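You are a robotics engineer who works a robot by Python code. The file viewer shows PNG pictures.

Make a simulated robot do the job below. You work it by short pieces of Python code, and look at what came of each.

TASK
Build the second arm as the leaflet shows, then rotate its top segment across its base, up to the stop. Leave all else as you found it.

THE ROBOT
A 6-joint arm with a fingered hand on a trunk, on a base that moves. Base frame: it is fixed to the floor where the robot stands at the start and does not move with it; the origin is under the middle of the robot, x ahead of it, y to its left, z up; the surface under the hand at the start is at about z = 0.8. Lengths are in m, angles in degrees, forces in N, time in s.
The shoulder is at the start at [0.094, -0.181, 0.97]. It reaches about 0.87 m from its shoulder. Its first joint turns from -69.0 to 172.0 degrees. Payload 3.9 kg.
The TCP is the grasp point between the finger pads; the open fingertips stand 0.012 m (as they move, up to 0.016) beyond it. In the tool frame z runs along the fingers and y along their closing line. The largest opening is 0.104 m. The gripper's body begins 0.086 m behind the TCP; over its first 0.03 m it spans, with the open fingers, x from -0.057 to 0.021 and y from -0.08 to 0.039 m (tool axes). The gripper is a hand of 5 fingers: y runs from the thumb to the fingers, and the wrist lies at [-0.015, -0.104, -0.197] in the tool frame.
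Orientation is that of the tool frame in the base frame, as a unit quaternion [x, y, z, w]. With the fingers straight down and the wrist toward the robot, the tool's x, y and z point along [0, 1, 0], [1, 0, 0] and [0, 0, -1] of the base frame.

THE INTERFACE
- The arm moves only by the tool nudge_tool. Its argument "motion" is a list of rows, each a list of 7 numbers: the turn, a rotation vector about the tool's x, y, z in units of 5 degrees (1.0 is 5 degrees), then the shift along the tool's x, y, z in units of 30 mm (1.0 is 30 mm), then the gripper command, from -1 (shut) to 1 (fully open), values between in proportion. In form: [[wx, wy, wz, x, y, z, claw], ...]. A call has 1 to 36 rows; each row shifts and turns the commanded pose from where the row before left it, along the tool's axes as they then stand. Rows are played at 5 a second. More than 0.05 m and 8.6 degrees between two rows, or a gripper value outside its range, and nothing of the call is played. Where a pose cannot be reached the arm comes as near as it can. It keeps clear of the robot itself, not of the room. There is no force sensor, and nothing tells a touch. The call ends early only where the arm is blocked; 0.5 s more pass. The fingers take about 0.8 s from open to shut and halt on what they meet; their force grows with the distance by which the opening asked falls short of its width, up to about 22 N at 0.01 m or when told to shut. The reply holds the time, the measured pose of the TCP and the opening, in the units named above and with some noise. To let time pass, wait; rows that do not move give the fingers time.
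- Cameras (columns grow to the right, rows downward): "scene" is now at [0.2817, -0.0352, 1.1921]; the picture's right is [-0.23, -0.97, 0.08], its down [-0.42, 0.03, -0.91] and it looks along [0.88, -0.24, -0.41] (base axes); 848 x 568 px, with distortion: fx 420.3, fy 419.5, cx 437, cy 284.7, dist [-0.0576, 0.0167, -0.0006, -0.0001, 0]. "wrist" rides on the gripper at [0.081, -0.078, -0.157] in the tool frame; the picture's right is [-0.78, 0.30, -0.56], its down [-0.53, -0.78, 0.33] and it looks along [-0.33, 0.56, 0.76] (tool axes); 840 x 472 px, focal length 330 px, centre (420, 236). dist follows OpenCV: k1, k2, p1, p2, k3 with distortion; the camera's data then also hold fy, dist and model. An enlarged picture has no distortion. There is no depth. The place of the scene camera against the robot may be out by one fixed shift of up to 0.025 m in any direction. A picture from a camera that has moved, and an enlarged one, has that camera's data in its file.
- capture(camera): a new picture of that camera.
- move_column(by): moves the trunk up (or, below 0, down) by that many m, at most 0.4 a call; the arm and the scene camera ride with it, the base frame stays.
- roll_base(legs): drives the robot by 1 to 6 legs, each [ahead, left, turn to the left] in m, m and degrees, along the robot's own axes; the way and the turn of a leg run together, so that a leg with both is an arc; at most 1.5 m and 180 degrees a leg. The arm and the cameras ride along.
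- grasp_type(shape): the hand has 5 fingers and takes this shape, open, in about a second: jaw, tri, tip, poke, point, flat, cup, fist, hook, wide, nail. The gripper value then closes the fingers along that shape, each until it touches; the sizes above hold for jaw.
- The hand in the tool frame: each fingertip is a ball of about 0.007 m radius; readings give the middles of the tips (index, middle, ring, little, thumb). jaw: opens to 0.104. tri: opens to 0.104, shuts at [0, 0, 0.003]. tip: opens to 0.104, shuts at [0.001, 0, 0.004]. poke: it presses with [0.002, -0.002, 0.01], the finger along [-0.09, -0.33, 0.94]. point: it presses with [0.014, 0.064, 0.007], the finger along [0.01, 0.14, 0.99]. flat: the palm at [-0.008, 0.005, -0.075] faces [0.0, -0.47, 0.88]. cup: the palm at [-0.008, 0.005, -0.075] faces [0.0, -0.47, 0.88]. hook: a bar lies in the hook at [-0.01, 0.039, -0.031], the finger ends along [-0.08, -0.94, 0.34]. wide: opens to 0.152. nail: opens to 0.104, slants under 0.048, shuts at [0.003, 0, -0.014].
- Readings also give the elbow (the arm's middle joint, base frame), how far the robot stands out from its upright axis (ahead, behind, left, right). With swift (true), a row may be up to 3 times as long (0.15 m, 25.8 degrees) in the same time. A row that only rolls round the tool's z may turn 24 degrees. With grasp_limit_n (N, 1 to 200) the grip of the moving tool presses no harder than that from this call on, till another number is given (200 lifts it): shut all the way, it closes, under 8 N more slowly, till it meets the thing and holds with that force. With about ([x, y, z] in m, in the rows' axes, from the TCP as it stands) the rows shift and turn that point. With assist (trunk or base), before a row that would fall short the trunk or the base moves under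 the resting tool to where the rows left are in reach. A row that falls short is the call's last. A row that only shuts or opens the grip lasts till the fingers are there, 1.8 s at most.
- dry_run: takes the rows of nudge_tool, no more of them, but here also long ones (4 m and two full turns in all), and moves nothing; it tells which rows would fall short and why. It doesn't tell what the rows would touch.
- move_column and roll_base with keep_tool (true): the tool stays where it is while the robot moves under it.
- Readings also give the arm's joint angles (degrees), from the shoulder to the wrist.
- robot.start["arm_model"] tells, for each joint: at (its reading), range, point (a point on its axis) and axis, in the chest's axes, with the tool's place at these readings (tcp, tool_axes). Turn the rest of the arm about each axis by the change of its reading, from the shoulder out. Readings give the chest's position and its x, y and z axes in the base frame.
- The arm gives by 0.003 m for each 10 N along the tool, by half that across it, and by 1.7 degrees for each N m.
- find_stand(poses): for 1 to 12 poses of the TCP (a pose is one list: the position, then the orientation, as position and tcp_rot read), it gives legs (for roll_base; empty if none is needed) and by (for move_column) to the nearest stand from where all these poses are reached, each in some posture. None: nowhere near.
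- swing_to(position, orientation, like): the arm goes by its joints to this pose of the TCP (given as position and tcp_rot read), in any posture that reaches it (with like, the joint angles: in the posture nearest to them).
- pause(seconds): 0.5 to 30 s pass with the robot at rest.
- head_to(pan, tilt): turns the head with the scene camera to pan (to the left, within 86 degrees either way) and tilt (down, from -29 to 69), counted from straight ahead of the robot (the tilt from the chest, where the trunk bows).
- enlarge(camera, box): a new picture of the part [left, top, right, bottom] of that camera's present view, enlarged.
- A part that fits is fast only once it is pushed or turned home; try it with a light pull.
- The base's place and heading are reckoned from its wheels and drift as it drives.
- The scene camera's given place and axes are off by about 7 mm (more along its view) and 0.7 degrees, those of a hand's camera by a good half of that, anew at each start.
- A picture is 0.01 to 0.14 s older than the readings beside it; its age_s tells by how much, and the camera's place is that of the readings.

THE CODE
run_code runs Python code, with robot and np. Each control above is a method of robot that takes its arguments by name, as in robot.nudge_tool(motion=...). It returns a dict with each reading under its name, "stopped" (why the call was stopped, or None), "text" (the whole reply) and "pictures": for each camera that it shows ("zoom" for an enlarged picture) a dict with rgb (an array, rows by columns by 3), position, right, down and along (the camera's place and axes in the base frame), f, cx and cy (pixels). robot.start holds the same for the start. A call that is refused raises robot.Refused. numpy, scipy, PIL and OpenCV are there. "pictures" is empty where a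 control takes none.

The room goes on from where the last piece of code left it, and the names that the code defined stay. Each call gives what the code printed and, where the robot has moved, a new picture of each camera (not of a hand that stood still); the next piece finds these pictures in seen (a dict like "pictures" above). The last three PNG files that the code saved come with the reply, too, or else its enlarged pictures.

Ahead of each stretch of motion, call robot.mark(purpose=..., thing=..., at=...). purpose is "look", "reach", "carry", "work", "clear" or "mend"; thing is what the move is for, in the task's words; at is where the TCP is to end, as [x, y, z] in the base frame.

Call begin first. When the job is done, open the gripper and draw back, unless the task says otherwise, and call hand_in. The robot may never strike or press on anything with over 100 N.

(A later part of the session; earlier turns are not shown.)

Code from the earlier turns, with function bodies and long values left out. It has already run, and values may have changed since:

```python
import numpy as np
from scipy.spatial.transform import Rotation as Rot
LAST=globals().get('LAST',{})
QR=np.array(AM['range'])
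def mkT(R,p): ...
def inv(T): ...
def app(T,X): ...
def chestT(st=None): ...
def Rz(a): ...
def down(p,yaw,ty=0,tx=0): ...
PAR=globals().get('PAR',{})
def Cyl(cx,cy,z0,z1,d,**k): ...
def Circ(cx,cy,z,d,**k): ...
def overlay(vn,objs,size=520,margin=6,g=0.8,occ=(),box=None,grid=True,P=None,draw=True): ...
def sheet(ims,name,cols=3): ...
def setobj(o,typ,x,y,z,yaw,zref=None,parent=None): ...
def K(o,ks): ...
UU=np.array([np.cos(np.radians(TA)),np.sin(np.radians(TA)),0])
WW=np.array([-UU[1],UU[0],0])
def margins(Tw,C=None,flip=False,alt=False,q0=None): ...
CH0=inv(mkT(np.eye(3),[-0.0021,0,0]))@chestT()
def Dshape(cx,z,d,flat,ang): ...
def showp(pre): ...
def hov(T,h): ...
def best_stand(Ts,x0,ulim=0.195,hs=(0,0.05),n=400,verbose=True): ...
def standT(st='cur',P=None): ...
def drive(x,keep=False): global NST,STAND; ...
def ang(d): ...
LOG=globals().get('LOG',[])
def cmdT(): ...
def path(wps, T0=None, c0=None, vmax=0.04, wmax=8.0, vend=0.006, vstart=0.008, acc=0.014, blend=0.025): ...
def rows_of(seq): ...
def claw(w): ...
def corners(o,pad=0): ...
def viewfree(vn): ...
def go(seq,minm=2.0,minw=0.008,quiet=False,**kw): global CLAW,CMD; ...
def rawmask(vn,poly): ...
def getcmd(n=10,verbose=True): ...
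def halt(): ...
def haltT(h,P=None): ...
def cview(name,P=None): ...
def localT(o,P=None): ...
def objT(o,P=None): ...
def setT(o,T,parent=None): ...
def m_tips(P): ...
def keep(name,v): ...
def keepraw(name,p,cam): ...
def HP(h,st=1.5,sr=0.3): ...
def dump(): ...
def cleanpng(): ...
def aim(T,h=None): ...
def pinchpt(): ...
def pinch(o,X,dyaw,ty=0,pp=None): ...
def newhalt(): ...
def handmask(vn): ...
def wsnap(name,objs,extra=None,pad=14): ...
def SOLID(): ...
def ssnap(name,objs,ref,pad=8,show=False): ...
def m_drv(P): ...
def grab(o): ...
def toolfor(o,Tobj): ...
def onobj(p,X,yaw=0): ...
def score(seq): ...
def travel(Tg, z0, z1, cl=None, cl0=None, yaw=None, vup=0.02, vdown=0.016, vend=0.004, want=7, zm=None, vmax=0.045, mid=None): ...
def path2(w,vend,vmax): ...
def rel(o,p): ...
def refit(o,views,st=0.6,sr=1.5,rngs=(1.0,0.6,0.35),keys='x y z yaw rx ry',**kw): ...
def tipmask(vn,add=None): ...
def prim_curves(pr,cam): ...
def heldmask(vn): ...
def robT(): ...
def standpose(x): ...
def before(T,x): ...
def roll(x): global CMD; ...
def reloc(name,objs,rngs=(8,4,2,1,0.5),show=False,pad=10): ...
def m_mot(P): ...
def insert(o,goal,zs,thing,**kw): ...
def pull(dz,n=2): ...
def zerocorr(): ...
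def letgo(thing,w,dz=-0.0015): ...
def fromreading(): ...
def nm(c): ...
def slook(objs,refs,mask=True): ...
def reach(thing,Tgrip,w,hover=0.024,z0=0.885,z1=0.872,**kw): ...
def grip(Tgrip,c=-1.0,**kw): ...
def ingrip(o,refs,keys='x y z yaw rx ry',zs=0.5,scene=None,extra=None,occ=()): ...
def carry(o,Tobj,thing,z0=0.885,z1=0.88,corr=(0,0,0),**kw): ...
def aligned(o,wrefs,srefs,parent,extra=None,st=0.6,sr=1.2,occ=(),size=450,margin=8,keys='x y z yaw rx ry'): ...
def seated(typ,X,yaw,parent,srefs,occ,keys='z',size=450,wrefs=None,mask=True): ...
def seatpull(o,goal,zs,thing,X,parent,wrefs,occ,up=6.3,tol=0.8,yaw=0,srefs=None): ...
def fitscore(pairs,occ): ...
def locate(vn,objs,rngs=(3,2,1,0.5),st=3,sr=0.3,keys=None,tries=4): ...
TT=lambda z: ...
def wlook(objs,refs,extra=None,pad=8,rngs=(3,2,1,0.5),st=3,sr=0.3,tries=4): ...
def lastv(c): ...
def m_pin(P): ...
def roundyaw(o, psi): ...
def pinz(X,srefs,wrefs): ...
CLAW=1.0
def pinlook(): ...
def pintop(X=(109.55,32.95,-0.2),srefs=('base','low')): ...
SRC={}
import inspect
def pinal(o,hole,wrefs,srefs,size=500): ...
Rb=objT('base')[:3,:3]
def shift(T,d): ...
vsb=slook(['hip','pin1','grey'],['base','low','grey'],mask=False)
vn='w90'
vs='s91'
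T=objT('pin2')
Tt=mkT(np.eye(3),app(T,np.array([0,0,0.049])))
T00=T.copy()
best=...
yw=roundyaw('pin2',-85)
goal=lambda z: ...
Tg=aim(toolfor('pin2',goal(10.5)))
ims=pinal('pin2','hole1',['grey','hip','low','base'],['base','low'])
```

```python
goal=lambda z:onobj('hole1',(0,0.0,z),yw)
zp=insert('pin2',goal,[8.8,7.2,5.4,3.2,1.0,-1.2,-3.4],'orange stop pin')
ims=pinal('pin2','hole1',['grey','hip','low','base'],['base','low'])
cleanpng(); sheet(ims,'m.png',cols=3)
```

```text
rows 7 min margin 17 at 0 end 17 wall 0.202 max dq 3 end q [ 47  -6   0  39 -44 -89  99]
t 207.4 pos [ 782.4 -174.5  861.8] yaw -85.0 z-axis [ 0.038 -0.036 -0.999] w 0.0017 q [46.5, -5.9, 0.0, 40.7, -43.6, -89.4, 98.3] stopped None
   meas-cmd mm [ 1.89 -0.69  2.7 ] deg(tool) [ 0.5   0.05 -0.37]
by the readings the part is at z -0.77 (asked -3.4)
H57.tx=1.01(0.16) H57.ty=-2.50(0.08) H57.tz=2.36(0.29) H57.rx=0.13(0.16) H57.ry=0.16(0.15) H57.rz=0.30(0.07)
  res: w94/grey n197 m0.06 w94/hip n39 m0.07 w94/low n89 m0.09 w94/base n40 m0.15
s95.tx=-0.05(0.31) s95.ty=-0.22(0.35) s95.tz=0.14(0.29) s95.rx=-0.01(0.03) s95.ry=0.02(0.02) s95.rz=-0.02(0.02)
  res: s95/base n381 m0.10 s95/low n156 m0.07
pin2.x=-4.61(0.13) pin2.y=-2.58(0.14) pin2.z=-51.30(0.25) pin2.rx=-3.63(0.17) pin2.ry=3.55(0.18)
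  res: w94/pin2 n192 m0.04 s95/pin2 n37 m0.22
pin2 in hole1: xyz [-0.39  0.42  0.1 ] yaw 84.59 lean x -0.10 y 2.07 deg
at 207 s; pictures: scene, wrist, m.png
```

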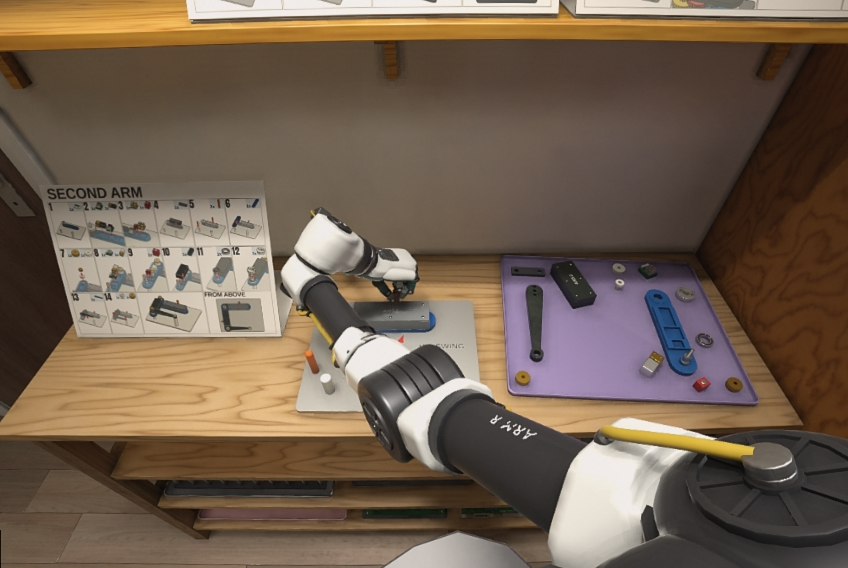

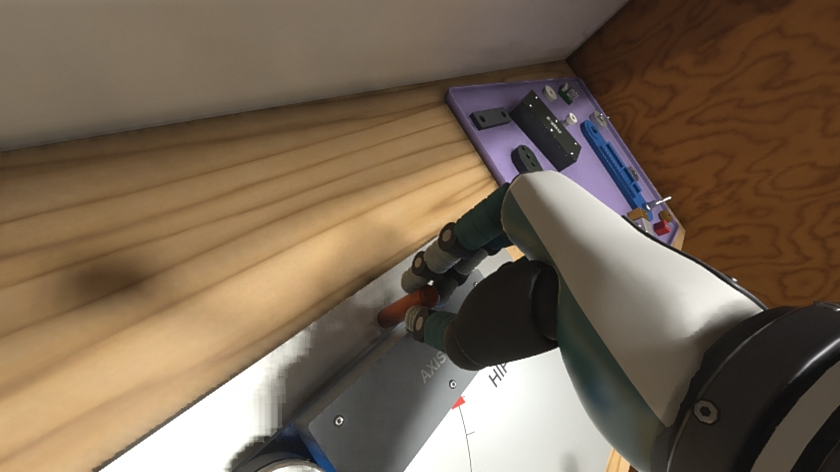

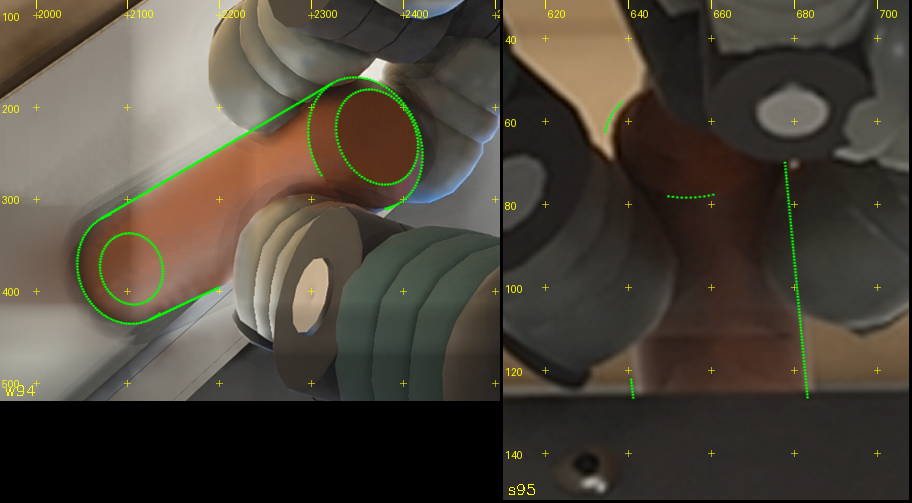

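```python
T0=hov(cmdT(),0.0025); robot.mark(purpose='clear',thing='orange stop pin',at=[float(x) for x in T0[:3,3]])
go([(T0,CLAW),(T0,claw(0.036))],quiet=True)
setobj('pin2','pin',109.55,32.95,0,0,parent='base')
ims=pinlook(); cleanpng(); sheet(ims,'m.png',cols=3)
print({k:round(v,2) for k,v in PAR.items() if k.startswith('l.') or k.startswith('h.') or k.startswith('b.') or k.startswith('hip') or k.startswith('link')})
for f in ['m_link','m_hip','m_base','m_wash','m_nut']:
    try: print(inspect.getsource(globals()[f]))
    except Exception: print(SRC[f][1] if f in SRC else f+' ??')
```

```text
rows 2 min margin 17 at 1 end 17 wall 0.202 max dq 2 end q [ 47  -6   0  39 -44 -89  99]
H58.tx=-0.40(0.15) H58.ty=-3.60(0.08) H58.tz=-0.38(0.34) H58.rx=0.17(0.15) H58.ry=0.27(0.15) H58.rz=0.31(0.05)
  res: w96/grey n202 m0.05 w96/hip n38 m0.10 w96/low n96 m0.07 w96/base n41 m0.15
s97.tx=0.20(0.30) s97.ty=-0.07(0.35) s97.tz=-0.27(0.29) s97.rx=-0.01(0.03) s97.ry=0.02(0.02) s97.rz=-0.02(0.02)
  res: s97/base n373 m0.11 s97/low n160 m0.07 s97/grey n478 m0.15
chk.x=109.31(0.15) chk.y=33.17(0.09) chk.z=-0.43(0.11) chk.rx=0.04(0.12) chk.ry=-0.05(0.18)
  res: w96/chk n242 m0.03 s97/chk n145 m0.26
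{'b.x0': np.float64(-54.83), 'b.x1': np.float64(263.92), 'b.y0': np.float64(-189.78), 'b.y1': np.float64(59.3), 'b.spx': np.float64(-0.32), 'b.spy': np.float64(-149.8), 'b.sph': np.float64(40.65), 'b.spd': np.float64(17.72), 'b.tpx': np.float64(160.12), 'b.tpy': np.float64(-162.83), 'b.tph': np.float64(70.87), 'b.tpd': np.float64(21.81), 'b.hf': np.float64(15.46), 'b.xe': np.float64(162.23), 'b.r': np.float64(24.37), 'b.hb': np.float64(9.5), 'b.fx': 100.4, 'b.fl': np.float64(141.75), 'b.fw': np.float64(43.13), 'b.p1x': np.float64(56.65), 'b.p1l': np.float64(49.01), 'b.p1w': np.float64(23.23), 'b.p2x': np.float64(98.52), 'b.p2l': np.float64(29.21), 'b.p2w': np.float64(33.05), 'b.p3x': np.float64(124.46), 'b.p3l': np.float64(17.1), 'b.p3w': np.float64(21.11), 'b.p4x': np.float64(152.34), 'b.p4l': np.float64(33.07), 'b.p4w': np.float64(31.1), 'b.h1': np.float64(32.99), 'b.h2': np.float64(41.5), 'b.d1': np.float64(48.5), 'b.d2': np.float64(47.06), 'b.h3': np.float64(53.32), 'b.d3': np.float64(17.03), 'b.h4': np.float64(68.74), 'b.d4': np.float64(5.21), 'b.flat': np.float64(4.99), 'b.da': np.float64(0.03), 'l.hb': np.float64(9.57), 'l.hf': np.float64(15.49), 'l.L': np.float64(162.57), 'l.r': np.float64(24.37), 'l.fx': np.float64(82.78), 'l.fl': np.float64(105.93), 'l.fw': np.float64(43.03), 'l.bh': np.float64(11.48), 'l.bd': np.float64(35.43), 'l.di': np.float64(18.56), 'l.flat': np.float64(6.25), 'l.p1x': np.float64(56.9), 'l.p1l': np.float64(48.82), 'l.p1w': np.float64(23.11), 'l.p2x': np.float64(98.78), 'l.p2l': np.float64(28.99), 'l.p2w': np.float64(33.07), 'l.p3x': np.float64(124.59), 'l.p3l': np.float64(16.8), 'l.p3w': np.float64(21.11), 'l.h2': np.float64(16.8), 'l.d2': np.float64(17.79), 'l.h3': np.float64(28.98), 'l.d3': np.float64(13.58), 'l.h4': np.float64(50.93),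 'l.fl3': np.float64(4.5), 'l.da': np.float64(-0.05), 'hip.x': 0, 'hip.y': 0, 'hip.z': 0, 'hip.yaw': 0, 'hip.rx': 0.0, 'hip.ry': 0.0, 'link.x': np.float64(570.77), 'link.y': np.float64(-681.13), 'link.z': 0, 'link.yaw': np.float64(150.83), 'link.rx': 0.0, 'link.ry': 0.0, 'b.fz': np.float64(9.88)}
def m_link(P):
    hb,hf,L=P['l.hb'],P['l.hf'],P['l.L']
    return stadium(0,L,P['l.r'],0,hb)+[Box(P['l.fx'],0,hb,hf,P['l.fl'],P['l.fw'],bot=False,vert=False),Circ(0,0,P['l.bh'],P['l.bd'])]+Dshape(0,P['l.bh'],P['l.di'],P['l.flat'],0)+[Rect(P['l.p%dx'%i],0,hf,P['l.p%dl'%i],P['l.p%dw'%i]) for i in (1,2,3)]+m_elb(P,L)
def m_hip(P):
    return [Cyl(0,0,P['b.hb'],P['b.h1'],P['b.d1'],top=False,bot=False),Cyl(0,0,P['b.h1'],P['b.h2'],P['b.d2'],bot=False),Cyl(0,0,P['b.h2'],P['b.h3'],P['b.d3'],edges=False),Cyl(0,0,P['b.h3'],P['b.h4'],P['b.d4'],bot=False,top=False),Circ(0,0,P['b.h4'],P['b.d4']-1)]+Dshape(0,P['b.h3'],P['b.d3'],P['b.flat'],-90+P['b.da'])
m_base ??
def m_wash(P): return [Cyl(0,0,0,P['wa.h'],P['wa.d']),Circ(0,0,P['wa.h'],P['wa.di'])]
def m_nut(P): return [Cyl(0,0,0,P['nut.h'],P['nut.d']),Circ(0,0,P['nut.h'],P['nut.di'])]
at 209 s; pictures: scene, wrist, m.png
```

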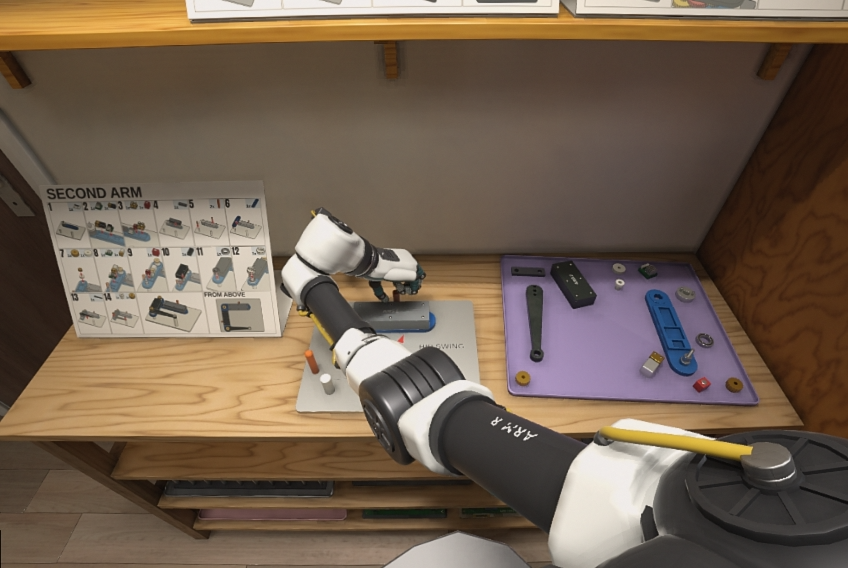

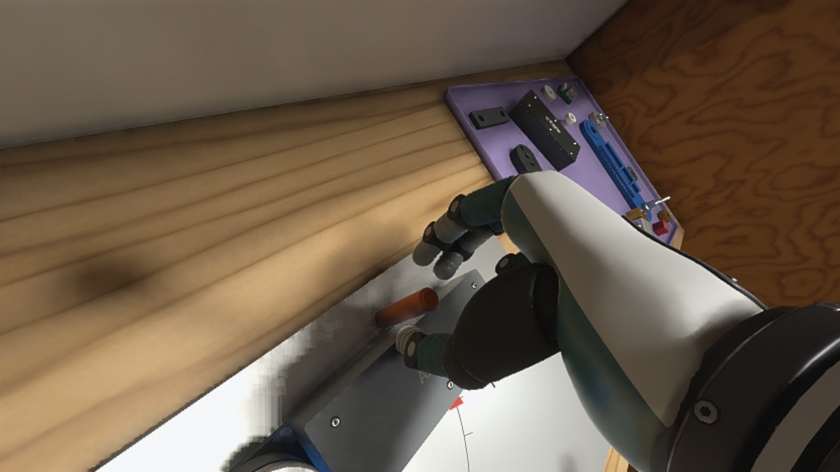

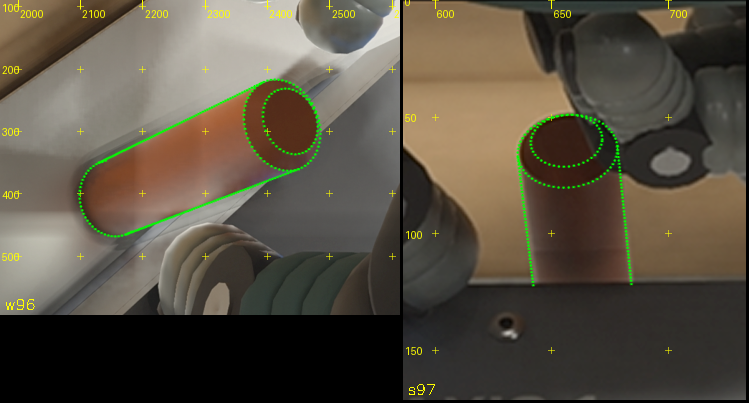

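```python
seenw=set()
for i,(c,L,t) in enumerate(LOG):
    ft=np.array(L['fingertips'])*1e3; key=(round(L['width']*1e3/3),round(ft[2,2]/20),round(ft[1,2]/20))
    if key in seenw: continue
    seenw.add(key); print(i,round(L['width']*1e3,1),ft.round(1).tolist())
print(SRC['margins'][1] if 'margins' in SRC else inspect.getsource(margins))
print(robot.start['arm_model'])
```

```text
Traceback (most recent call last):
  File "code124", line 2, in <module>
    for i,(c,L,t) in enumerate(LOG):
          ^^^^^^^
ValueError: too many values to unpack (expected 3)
at 209 s; pictures: none, as the robot has not moved
```

```python
seenw=set()
for i,e in enumerate(LOG):
    L=[x for x in e if isinstance(x,dict)]
    if not L or 'fingertips' not in L[0]: continue
    L=L[0]; ft=np.array(L['fingertips'])*1e3; key=(round(L['width']*1e3/3),round(ft[2,2]/20),round(ft[1,2]/20))
    if key in seenw: continue
    seenw.add(key); print(i,round(L['width']*1e3,1),ft.round(1).tolist())
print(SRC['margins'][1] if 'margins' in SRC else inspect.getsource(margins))
print([j.get('range') for j in robot.start['arm_model']['joints']] if isinstance(robot.start['arm_model'],dict) and 'joints' in robot.start['arm_model'] else robot.start['arm_model'])
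```

```text
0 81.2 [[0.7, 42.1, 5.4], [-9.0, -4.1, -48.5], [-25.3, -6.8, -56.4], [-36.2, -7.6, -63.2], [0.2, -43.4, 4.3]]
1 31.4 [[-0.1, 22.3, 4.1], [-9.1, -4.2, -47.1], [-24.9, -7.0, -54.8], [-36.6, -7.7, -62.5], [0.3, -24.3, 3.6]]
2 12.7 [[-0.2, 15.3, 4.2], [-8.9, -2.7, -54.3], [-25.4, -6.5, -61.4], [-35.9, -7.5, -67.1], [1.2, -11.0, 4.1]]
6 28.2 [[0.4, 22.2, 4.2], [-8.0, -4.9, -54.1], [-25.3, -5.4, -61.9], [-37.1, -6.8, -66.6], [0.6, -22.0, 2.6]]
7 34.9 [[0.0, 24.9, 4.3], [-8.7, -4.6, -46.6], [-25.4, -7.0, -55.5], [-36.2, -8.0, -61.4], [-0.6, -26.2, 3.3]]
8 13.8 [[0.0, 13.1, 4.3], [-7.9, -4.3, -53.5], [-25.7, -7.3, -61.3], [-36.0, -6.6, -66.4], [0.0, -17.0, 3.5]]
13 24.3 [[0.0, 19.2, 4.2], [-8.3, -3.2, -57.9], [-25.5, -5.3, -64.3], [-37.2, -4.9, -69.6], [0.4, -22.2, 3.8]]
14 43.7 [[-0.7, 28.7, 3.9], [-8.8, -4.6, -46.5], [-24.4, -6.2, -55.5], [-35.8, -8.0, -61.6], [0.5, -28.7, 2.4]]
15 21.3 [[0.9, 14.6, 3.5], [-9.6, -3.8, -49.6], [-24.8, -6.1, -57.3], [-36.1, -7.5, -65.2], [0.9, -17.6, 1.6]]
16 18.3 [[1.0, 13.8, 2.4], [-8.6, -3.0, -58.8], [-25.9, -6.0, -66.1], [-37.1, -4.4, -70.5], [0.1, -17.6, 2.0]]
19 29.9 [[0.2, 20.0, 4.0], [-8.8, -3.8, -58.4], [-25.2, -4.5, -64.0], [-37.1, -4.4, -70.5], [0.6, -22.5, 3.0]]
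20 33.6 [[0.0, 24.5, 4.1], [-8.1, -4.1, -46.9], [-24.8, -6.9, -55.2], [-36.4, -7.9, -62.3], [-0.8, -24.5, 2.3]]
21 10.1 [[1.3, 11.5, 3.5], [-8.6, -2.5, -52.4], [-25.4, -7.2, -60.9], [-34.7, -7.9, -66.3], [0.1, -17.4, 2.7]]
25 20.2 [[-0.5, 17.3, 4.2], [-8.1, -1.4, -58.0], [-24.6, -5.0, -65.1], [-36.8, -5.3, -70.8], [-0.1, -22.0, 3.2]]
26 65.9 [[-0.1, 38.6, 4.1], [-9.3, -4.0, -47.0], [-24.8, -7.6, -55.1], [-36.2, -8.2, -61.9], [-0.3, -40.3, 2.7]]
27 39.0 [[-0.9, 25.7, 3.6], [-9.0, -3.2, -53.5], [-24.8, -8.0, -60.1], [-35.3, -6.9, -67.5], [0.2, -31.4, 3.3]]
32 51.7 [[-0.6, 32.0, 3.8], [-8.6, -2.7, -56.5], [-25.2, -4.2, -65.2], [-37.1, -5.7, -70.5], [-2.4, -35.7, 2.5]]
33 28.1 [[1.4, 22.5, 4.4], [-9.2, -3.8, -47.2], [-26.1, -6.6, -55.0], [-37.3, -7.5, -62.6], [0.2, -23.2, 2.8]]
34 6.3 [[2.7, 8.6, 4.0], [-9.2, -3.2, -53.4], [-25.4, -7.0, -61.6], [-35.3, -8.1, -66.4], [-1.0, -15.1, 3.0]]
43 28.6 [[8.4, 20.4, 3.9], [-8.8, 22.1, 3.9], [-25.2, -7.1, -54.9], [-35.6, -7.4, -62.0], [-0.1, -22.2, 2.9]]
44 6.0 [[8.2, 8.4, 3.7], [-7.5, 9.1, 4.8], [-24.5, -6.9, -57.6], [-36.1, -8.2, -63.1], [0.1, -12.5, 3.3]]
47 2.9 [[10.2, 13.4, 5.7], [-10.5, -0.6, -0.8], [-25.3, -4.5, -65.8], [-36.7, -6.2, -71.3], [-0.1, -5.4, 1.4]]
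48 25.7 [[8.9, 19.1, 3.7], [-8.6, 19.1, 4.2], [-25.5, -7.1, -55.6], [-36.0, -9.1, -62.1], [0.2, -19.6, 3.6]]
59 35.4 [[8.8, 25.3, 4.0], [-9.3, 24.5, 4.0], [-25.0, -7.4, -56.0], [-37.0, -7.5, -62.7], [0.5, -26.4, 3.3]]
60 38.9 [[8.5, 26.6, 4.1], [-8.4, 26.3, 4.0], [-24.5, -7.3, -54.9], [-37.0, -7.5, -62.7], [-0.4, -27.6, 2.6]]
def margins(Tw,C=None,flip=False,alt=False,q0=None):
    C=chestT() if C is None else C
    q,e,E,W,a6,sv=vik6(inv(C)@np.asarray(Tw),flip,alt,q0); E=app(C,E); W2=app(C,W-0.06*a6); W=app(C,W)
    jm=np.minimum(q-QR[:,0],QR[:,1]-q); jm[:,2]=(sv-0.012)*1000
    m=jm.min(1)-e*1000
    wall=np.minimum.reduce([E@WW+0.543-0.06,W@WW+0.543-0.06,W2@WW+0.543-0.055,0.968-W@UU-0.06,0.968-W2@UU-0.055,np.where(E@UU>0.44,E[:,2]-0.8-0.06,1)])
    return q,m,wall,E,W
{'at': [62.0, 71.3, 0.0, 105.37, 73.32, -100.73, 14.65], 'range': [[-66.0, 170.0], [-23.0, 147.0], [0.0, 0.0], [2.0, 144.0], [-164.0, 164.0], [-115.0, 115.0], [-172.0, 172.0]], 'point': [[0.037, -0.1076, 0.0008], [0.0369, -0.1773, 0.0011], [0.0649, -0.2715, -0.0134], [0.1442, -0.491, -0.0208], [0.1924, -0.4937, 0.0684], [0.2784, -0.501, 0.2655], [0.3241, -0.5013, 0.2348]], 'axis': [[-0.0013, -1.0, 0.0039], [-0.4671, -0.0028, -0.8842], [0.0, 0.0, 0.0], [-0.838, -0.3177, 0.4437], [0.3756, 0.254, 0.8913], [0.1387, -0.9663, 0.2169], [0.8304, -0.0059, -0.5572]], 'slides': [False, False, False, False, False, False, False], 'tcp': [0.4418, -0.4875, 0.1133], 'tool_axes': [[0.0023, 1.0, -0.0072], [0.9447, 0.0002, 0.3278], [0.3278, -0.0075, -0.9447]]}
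at 209 s; pictures: none, as the robot has not moved
```

```python
def linkgrip(Tl,ty=0,tx=0,X=82,zc=8.0):
    T=down(app(Tl,np.array([X,0,zc])*1e-3),ang(Tl[:2,0])+90,ty=ty,tx=tx); T[:3,3]-=T[:3,:3]@np.array([0,-0.0015,0.0035]); return T
Tl0=objT('link'); Tl1=onobj('base',(0,0,41.5),-90)
for ty in (0,4,8):
  for tx in (0,-3,3):
    A=linkgrip(Tl0,ty,tx); Bq=linkgrip(Tl1,ty,tx)
    print(ty,tx,end=' : '); best_stand([A,Bq],(0.057,0.138,8),n=300,hs=(0,0.04))
A=linkgrip(Tl0); Bq=linkgrip(Tl1)
xa=best_stand([A],(0.057,0.138,8)); xb=best_stand([Bq],(0.057,0.138,8))
for x in [(0.057,0.138,8),xa,xb]:
    C=mkT(Rz(x[2]),x[0]*UU+x[1]*WW)@CH0; q,m,wall,E,W=margins(np.array([A,Bq]),C); print(np.round(x,3),q.round(),m.round(),wall.round(3))
```

```text
0 0 : [0.104 0.146 2.286] [9. 4.]
0 -3 : [0.103 0.151 4.223] [12.  3.]
0 3 : [0.093 0.125 6.636] [15.  5.]
4 0 : [0.082 0.14  6.238] [12.  6.]
4 -3 : [0.084 0.145 7.453] [14.  5.]
4 3 : [0.074 0.124 8.286] [14.  7.]
8 0 : [0.064 0.133 9.129] [15.  8.]
8 -3 : [0.069 0.147 8.01 ] [13.  7.]
8 3 : [0.06  0.123 9.115] [16. 10.]
[  0.195   0.176 -21.334] [31.]
[  0.015   0.513 -13.474] [18.]
[0.057 0.138 8.   ] [[ 40.  45.   0.  15.  -1. -66.  91.]
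 [ 66. -10.   0.   6. -30. -98. 137.]] [-44. -27.] [0.207 0.27 ]
[  0.195   0.176 -21.334] [[  40.   24.    0.   36.  -19.  -74.   87.]
 [  42.  -41.    0.   30.  -59. -104.  128.]] [ 34. -18.] [0.19  0.259]
[  0.015   0.513 -13.474] [[ 63.  42.   0.  -2.   0. -37.  42.]
 [ 54.   2.   0.  28. -35. -89. 103.]] [-316.   25.] [0.364 0.259]
at 209 s; pictures: none, as the robot has not moved
```

```python
def drytest(Ts,x=None):
    seq=[((before(T,x) if x is not None else T),CLAW) for T in Ts]
    return robot.dry_run(motion=rows_of(seq))['text'].split('\n')[0][:330]
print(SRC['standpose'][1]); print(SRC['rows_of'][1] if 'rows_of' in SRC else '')
A=linkgrip(Tl0,3,1); Bq=linkgrip(Tl1,3,1)
C=standT()@chestT(); q,m,wall,E,W=margins(np.array([A,Bq]),C); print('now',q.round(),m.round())
for x in [(0.09,0.135,5),(0.085,0.16,5),(0.085,0.19,0),(0.11,0.19,-5),(0.12,0.23,-10),(0.08,0.3,-5)]:
    C=mkT(Rz(x[2]),x[0]*UU+x[1]*WW)@CH0; q,m,wall,E,W=margins(np.array([A,hov(A,0.08),Bq,hov(Bq,0.04)]),C); print(np.round(x,3),q[[0,2]].round().tolist(),m.round())
    print('   ',drytest([hov(Bq,0.04),Bq],x))
```

```text
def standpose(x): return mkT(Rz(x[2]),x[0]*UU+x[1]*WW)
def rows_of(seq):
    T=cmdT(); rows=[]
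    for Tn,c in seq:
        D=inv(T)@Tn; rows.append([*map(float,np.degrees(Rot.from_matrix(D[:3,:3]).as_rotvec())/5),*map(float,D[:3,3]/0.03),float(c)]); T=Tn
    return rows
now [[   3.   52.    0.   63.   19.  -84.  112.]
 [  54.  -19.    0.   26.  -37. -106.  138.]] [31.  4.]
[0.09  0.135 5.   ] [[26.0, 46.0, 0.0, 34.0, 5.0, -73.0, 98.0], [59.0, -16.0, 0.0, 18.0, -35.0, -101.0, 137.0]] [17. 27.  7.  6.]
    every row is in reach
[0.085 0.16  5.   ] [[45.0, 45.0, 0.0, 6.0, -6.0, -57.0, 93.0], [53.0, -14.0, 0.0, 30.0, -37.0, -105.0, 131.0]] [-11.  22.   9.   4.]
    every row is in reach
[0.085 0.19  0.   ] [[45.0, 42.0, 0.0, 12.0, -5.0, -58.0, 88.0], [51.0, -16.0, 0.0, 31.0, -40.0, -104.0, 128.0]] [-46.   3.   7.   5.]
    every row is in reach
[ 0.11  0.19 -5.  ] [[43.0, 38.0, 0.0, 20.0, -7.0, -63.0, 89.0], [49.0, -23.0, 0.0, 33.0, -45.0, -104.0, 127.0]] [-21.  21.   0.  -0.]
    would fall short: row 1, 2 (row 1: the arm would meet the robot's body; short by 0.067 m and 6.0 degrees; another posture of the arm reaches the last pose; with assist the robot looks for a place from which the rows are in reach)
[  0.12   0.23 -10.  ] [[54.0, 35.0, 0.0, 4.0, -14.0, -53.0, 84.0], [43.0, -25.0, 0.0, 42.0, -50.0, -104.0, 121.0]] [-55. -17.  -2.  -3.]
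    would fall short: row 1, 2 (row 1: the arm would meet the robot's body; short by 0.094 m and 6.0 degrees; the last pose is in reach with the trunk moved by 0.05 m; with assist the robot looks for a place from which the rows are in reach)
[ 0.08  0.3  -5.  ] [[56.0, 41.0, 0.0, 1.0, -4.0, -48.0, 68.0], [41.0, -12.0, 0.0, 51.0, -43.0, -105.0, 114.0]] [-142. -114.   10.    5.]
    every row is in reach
at 209 s; pictures: scene, wrist
```

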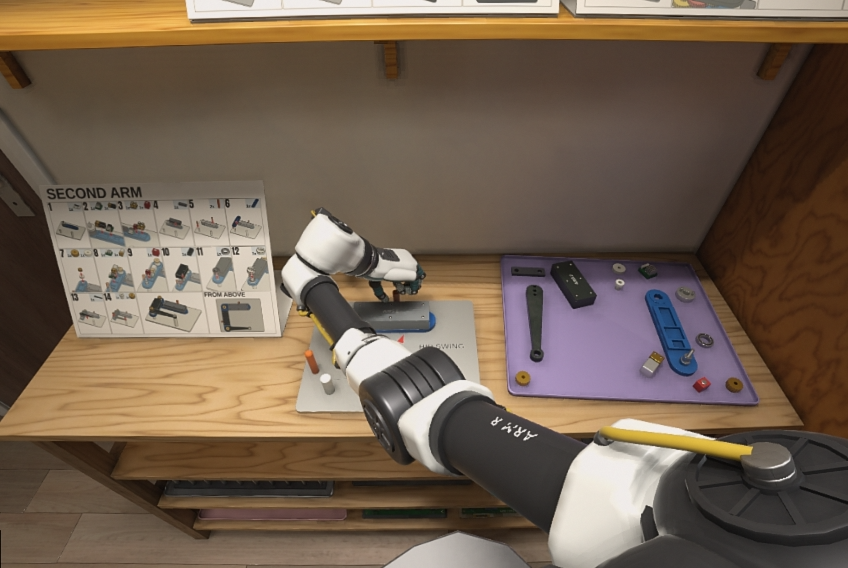

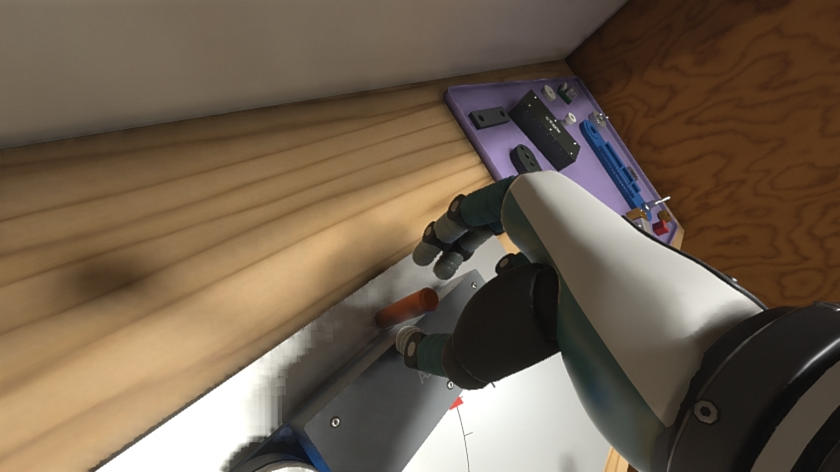

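```python
for ty,tx in [(3,1),(6,1),(9,1)]:
    A=linkgrip(Tl0,ty,tx); Bq=linkgrip(Tl1,ty,tx)
    q,m,wall,E,W=margins(np.array([A,Bq,hov(Bq,0.04)]),standT()@chestT()); print(ty,q.round().tolist(),m.round())
    print('   ',drytest([hov(Bq,0.04),Bq]))
A=linkgrip(Tl0,3,1); Bq=linkgrip(Tl1,3,1)
# stands for the place alone, nearest first
for x in [(0.123,0.104,12),(0.10,0.104,12),(0.10,0.15,12),(0.08,0.2,12),(0.08,0.25,10),(0.08,0.3,10),(0.05,0.3,5),(0.05,0.35,5),(0.10,0.2,20),(0.12,0.15,22)]:
    C=mkT(Rz(x[2]),x[0]*UU+x[1]*WW)@CH0; q,m,wall,E,W=margins(np.array([Bq,hov(Bq,0.04)]),C); print(np.round(x,3),q.round().tolist(),m.round())
```

```text
3 [[3.0, 52.0, 0.0, 63.0, 19.0, -84.0, 112.0], [54.0, -19.0, 0.0, 26.0, -37.0, -106.0, 138.0], [53.0, -20.0, 0.0, 36.0, -40.0, -113.0, 133.0]] [31.  4.  2.]
    would fall short: row 1 (row 1: the arm would meet the robot's body; short by 0.011 m and 2.0 degrees; another posture of the arm reaches the last pose; with assist the robot looks for a place from which the rows are in reach)
6 [[-2.0, 53.0, 0.0, 67.0, 20.0, -82.0, 116.0], [51.0, -20.0, 0.0, 31.0, -41.0, -106.0, 138.0], [50.0, -21.0, 0.0, 39.0, -43.0, -112.0, 133.0]] [33.  3.  2.]
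    would fall short: row 1, 2 (row 1: the arm would meet the robot's body; short by 0.027 m and 5.0 degrees; another posture of the arm reaches the last pose; with assist the robot looks for a place from which the rows are in reach)
9 [[-6.0, 54.0, 0.0, 70.0, 21.0, -80.0, 121.0], [48.0, -21.0, 0.0, 35.0, -44.0, -106.0, 138.0], [48.0, -21.0, 0.0, 42.0, -46.0, -111.0, 134.0]] [35.  2.  2.]
    would fall short: row 1, 2 (row 1: the arm would meet the robot's body; short by 0.039 m and 8.0 degrees; another posture of the arm reaches the last pose; with assist the robot looks for a place from which the rows are in reach)
[ 0.123  0.104 12.   ] [[49.0, -14.0, 0.0, 38.0, -37.0, -111.0, 135.0], [49.0, -15.0, 0.0, 45.0, -39.0, -117.0, 130.0]] [ 4. -2.]
[ 0.1    0.104 12.   ] [[55.0, -12.0, 0.0, 27.0, -34.0, -106.0, 137.0], [54.0, -13.0, 0.0, 36.0, -36.0, -113.0, 132.0]] [9. 2.]
[ 0.1   0.15 12.  ] [[45.0, -10.0, 0.0, 46.0, -36.0, -112.0, 129.0], [45.0, -10.0, 0.0, 52.0, -38.0, -117.0, 125.0]] [ 3. -2.]
[ 0.08  0.2  12.  ] [[41.0, -5.0, 0.0, 53.0, -35.0, -113.0, 123.0], [42.0, -5.0, 0.0, 58.0, -37.0, -118.0, 119.0]] [ 2. -3.]
[ 0.08  0.25 10.  ] [[36.0, -2.0, 0.0, 61.0, -35.0, -113.0, 118.0], [38.0, -2.0, 0.0, 66.0, -37.0, -119.0, 114.0]] [ 2. -4.]
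[ 0.08  0.3  10.  ] [[31.0, 3.0, 0.0, 70.0, -32.0, -115.0, 114.0], [33.0, 3.0, 0.0, 74.0, -34.0, -120.0, 110.0]] [-0. -5.]
[0.05 0.3  5.  ] [[40.0, -1.0, 0.0, 54.0, -35.0, -108.0, 115.0], [41.0, -1.0, 0.0, 60.0, -36.0, -113.0, 111.0]] [7. 2.]
[0.05 0.35 5.  ] [[35.0, 4.0, 0.0, 62.0, -31.0, -109.0, 111.0], [37.0, 4.0, 0.0, 67.0, -33.0, -114.0, 107.0]] [6. 1.]
[ 0.1  0.2 20. ] [[32.0, 2.0, 0.0, 69.0, -30.0, -120.0, 124.0], [34.0, 3.0, 0.0, 73.0, -32.0, -126.0, 120.0]] [ -5. -11.]
[ 0.12  0.15 22.  ] [[34.0, -2.0, 0.0, 65.0, -31.0, -121.0, 128.0], [36.0, -2.0, 0.0, 70.0, -34.0, -126.0, 124.0]] [ -6. -11.]
at 209 s; pictures: scene, wrist
```

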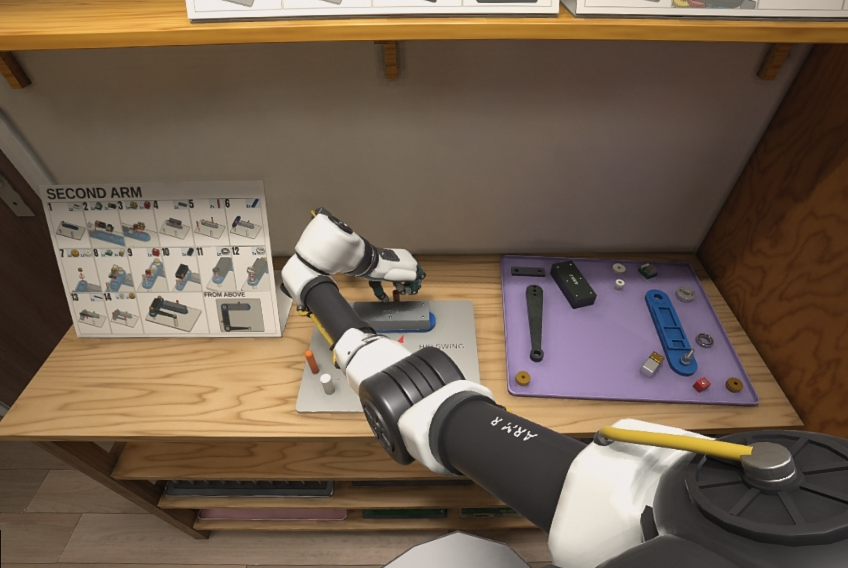

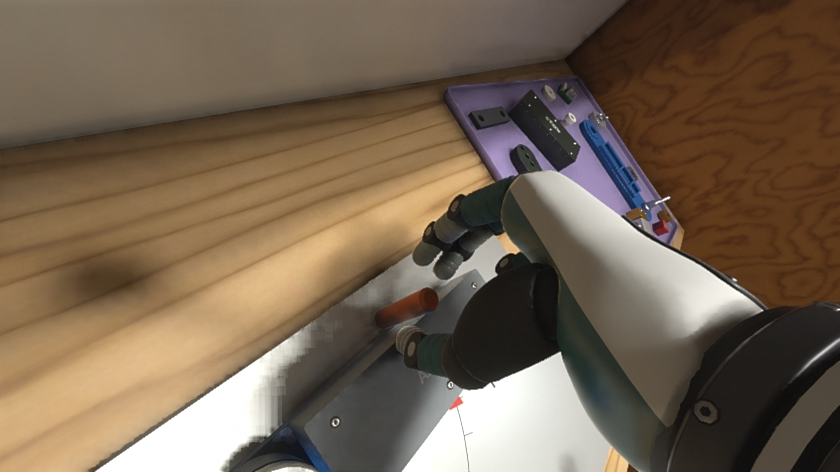

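```python
print(QR); QR[1,0]=-18.5
for ty,tx in [(0,1),(3,1),(5,1)]:
    A=linkgrip(Tl0,ty,tx); Bq=linkgrip(Tl1,ty,tx)
    x=best_stand([A,Bq],(0.08,0.135,6),n=500,hs=(0,0.036))
    C=mkT(Rz(x[2]),x[0]*UU+x[1]*WW)@CH0; q,m,wall,E,W=margins(np.array([A,Bq,hov(Bq,0.036)]),C); print(ty,q.round().tolist(),m.round())
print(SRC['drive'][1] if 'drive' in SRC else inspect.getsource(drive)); print(SRC['getcmd'][1])
```

```text
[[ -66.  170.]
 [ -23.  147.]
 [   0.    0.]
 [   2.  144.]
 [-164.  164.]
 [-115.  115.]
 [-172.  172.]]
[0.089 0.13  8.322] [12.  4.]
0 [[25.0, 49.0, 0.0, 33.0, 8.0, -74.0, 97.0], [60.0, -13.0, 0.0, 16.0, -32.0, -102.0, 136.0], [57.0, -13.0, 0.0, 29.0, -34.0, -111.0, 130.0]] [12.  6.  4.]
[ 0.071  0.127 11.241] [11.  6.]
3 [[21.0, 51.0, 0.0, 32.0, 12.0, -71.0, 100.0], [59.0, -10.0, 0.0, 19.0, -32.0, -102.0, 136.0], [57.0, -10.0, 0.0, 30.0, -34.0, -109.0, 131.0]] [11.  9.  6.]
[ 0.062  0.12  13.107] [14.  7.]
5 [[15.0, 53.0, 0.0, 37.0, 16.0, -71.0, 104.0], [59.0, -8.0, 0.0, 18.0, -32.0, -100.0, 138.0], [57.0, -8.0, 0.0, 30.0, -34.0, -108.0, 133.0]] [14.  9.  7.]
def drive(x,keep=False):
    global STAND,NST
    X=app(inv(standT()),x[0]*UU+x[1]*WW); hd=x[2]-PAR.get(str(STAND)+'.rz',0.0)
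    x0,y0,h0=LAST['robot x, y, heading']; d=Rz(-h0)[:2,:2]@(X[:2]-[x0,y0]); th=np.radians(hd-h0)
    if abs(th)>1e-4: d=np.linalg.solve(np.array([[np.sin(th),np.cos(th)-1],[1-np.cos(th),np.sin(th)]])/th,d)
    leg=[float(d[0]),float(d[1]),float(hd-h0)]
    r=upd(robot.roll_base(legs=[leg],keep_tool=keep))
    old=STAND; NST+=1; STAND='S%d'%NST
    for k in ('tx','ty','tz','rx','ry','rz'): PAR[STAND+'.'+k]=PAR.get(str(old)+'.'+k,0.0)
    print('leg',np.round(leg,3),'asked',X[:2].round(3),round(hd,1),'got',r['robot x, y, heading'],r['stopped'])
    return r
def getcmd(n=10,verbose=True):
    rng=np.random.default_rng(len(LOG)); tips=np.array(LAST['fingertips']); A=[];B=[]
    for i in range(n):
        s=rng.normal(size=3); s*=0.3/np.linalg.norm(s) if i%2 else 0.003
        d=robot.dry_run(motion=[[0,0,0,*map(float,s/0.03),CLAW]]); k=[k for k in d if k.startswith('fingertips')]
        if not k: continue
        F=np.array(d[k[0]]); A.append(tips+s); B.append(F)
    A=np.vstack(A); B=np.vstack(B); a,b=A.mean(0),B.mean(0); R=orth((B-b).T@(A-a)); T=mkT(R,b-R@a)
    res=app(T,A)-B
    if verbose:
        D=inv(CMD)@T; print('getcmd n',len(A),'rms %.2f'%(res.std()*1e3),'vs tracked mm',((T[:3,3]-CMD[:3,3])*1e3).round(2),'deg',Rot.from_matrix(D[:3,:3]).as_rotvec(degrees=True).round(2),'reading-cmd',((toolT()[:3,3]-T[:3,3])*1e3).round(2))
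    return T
at 209 s; pictures: none, as the robot has not moved
```

```python
A=linkgrip(objT('link'),2,1)
reach('blue upper link',A,0.064,hover=0.024,z0=0.893,z1=0.875)
vn=wlook(['link'],['link','wash','bush','drvF','hub'],pad=8,tries=3)
ims=[overlay(vn,['link','wash','bush','drvF','hub'],size=1000)]; cview(vn)
cleanpng(); sheet(ims,'m.png',cols=3)
```

```text
rows 18 min margin 7 at 8 end 27 wall 0.199 max dq 8 end q [  1  55   0  67  22 -88 112]
t 213.1 pos [ 500.8 -644.4  840.9] yaw -118.8 z-axis [ 0.037 -0.001 -0.999] w 0.0637 q [-0.3, 56.0, 0.0, 68.9, 23.1, -88.2, 112.9] stopped None
   meas-cmd mm [ 2.52 -1.96  1.42] deg(tool) [-0.03 -0.12 -0.32]
H59.tx=1.50(0.05) H59.ty=-3.27(0.05) H59.tz=0.49(0.07) H59.rx=-0.12(0.07) H59.ry=0.32(0.06) H59.rz=0.34(0.02)
  res: w98/link n779 m0.08 w98/wash n59 m0.05 w98/bush n138 m0.07 w98/drvF n601 m0.04 w98/hub n218 m0.14
at 213 s; pictures: scene, wrist, m.png
```

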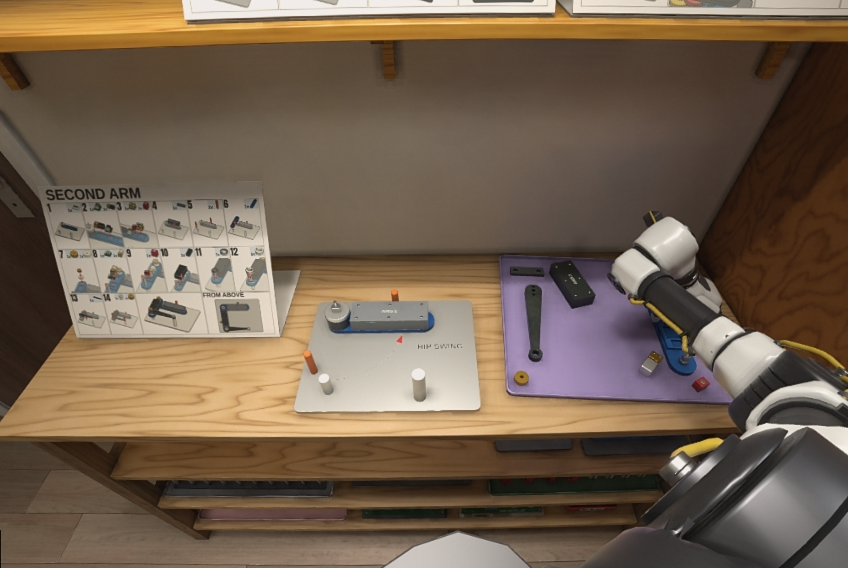

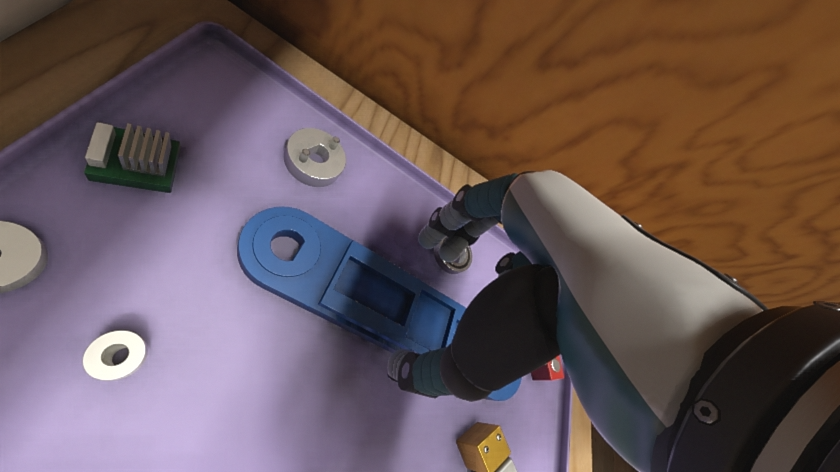

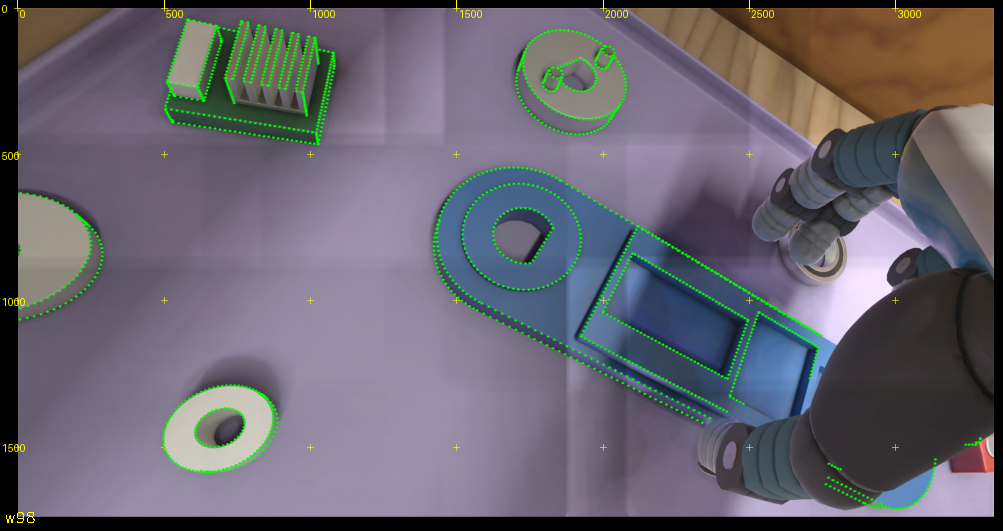

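```python
A=linkgrip(objT('link'),2,1,zc=8.3)
grip(A,grasp_limit_n=200)
ims=ingrip('link',['wash','bush','drvF','hub'],zs=0.3)
cleanpng(); sheet([overlay(lastv('w'),['link'],size=900)],'m.png',cols=3); cview(lastv('w'))
showp('mot1.'); showp('drvN.'); showp('red1.'); showp('grey.')
```

```text
rows 4 min margin 28 at 0 end 30 wall 0.201 max dq 2 end q [  3  51   0  64  19 -85 112]
t 215.4 pos [ 498.1 -641.9  816.9] yaw -119.3 z-axis [ 0.037  0.001 -0.999] w 0.0459 q [2.0, 52.4, 0.0, 64.8, 19.5, -86.0, 112.0] stopped None
   meas-cmd mm [ 1.33 -2.73  1.61] deg(tool) [-0.18 -0.37 -0.19]
tips [0.0083, 0.0288, 0.0037] [-0.0007, -0.0328, 0.0028]
H60.tx=0.78(0.07) H60.ty=-3.49(0.09) H60.tz=1.22(0.34) H60.rx=-0.15(0.17) H60.ry=0.41(0.08) H60.rz=0.18(0.04)
  res: w99/wash n31 m0.13 w99/bush n138 m0.06 w99/drvF n605 m0.05 w99/hub n239 m0.13
link.x=571.00(0.07) link.y=-680.70(0.07) link.z=0.16(0.15) link.yaw=151.00(0.04) link.rx=0.23(0.17) link.ry=-0.40(0.13)
  res: w99/link n714 m0.05
link.x=-2.6 link.y=82.2 link.z=-15.2 link.yaw=-89.7 link.rx=-1.7 link.ry=-0.5
mot1.x=56.6 mot1.y=0.0 mot1.z=9.9 mot1.yaw=0.0
drvN.x=98.5 drvN.y=0.0 drvN.z=10.0 drvN.yaw=0.0
red1.x=124.5 red1.y=0.0 red1.z=10.0 red1.yaw=0.0
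grey.x=100.4 grey.y=0.0 grey.z=9.8 grey.yaw=180.0
at 215 s; pictures: scene, wrist, m.png
```

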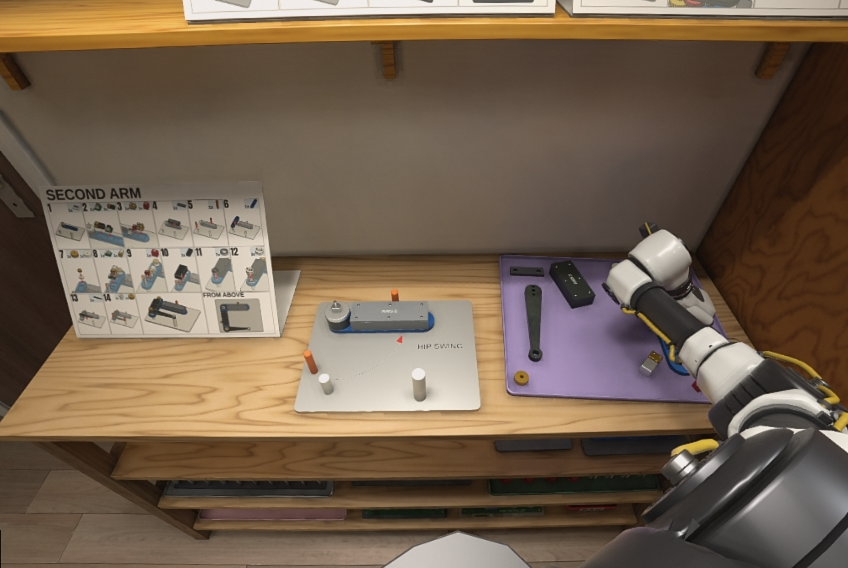

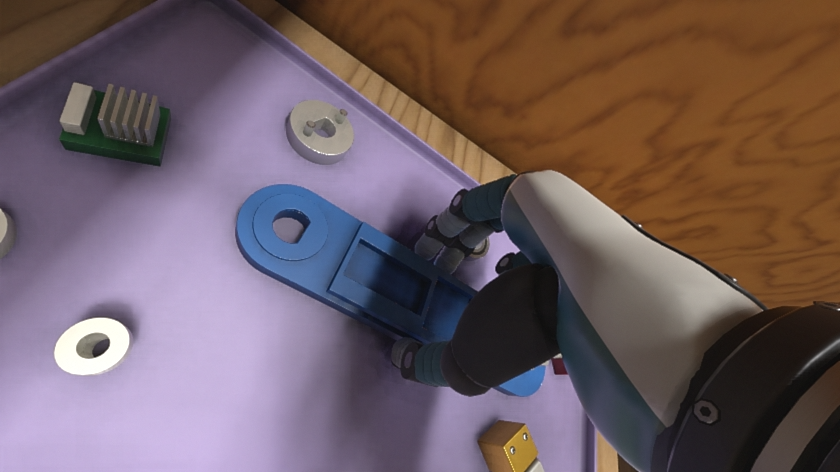

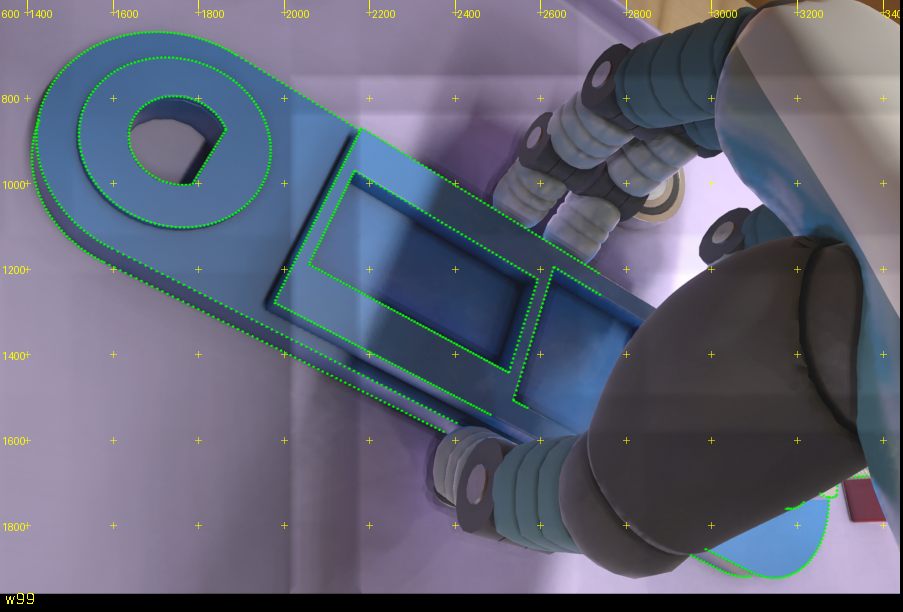

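```python
print(LOG[-1][-1][:600])
def m_shaft(P):
    return [Cyl(0,0,P['b.h2'],P['b.h3'],P['b.d3'],edges=False),Cyl(0,0,P['b.h3'],P['b.h4'],P['b.d4'],bot=False,top=False),Circ(0,0,P['b.h4'],P['b.d4']-1)]+Dshape(0,P['b.h3'],P['b.d3'],P['b.flat'],-90+P['b.da'])
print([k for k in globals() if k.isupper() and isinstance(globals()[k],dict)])
print(SRC['samples'][1][:1500])
```

```text
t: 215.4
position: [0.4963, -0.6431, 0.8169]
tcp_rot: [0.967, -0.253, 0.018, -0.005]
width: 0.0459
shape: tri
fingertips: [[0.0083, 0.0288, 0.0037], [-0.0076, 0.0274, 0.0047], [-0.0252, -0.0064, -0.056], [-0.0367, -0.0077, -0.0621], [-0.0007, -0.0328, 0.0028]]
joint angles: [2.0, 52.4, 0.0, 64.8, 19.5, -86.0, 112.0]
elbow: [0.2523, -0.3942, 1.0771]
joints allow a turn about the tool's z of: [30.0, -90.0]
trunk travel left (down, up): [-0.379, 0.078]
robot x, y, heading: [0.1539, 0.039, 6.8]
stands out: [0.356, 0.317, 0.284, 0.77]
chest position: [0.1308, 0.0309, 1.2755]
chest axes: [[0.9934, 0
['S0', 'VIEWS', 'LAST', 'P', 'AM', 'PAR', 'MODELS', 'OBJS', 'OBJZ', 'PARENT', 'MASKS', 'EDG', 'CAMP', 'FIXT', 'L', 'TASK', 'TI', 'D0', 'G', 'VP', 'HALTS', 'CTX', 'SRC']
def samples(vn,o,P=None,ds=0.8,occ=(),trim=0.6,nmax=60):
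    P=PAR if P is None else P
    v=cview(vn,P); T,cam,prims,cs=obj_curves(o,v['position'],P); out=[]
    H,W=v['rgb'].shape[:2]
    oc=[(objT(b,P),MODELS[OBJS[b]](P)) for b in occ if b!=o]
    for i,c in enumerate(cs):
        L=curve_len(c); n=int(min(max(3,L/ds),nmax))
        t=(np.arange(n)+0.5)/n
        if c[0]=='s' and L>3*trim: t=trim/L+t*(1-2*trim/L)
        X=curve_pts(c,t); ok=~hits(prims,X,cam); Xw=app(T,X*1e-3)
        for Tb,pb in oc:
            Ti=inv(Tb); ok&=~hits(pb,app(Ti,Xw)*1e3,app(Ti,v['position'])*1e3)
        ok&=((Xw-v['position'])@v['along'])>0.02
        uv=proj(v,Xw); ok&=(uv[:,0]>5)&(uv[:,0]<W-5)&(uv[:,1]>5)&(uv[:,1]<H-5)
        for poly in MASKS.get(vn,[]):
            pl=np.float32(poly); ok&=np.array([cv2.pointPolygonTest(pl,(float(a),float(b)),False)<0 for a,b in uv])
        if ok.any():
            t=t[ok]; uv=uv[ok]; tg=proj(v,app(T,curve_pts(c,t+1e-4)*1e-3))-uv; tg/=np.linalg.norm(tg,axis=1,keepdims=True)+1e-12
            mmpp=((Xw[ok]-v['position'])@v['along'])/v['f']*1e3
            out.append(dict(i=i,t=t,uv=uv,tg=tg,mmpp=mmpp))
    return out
at 215 s; pictures: none, as the robot has not moved
```

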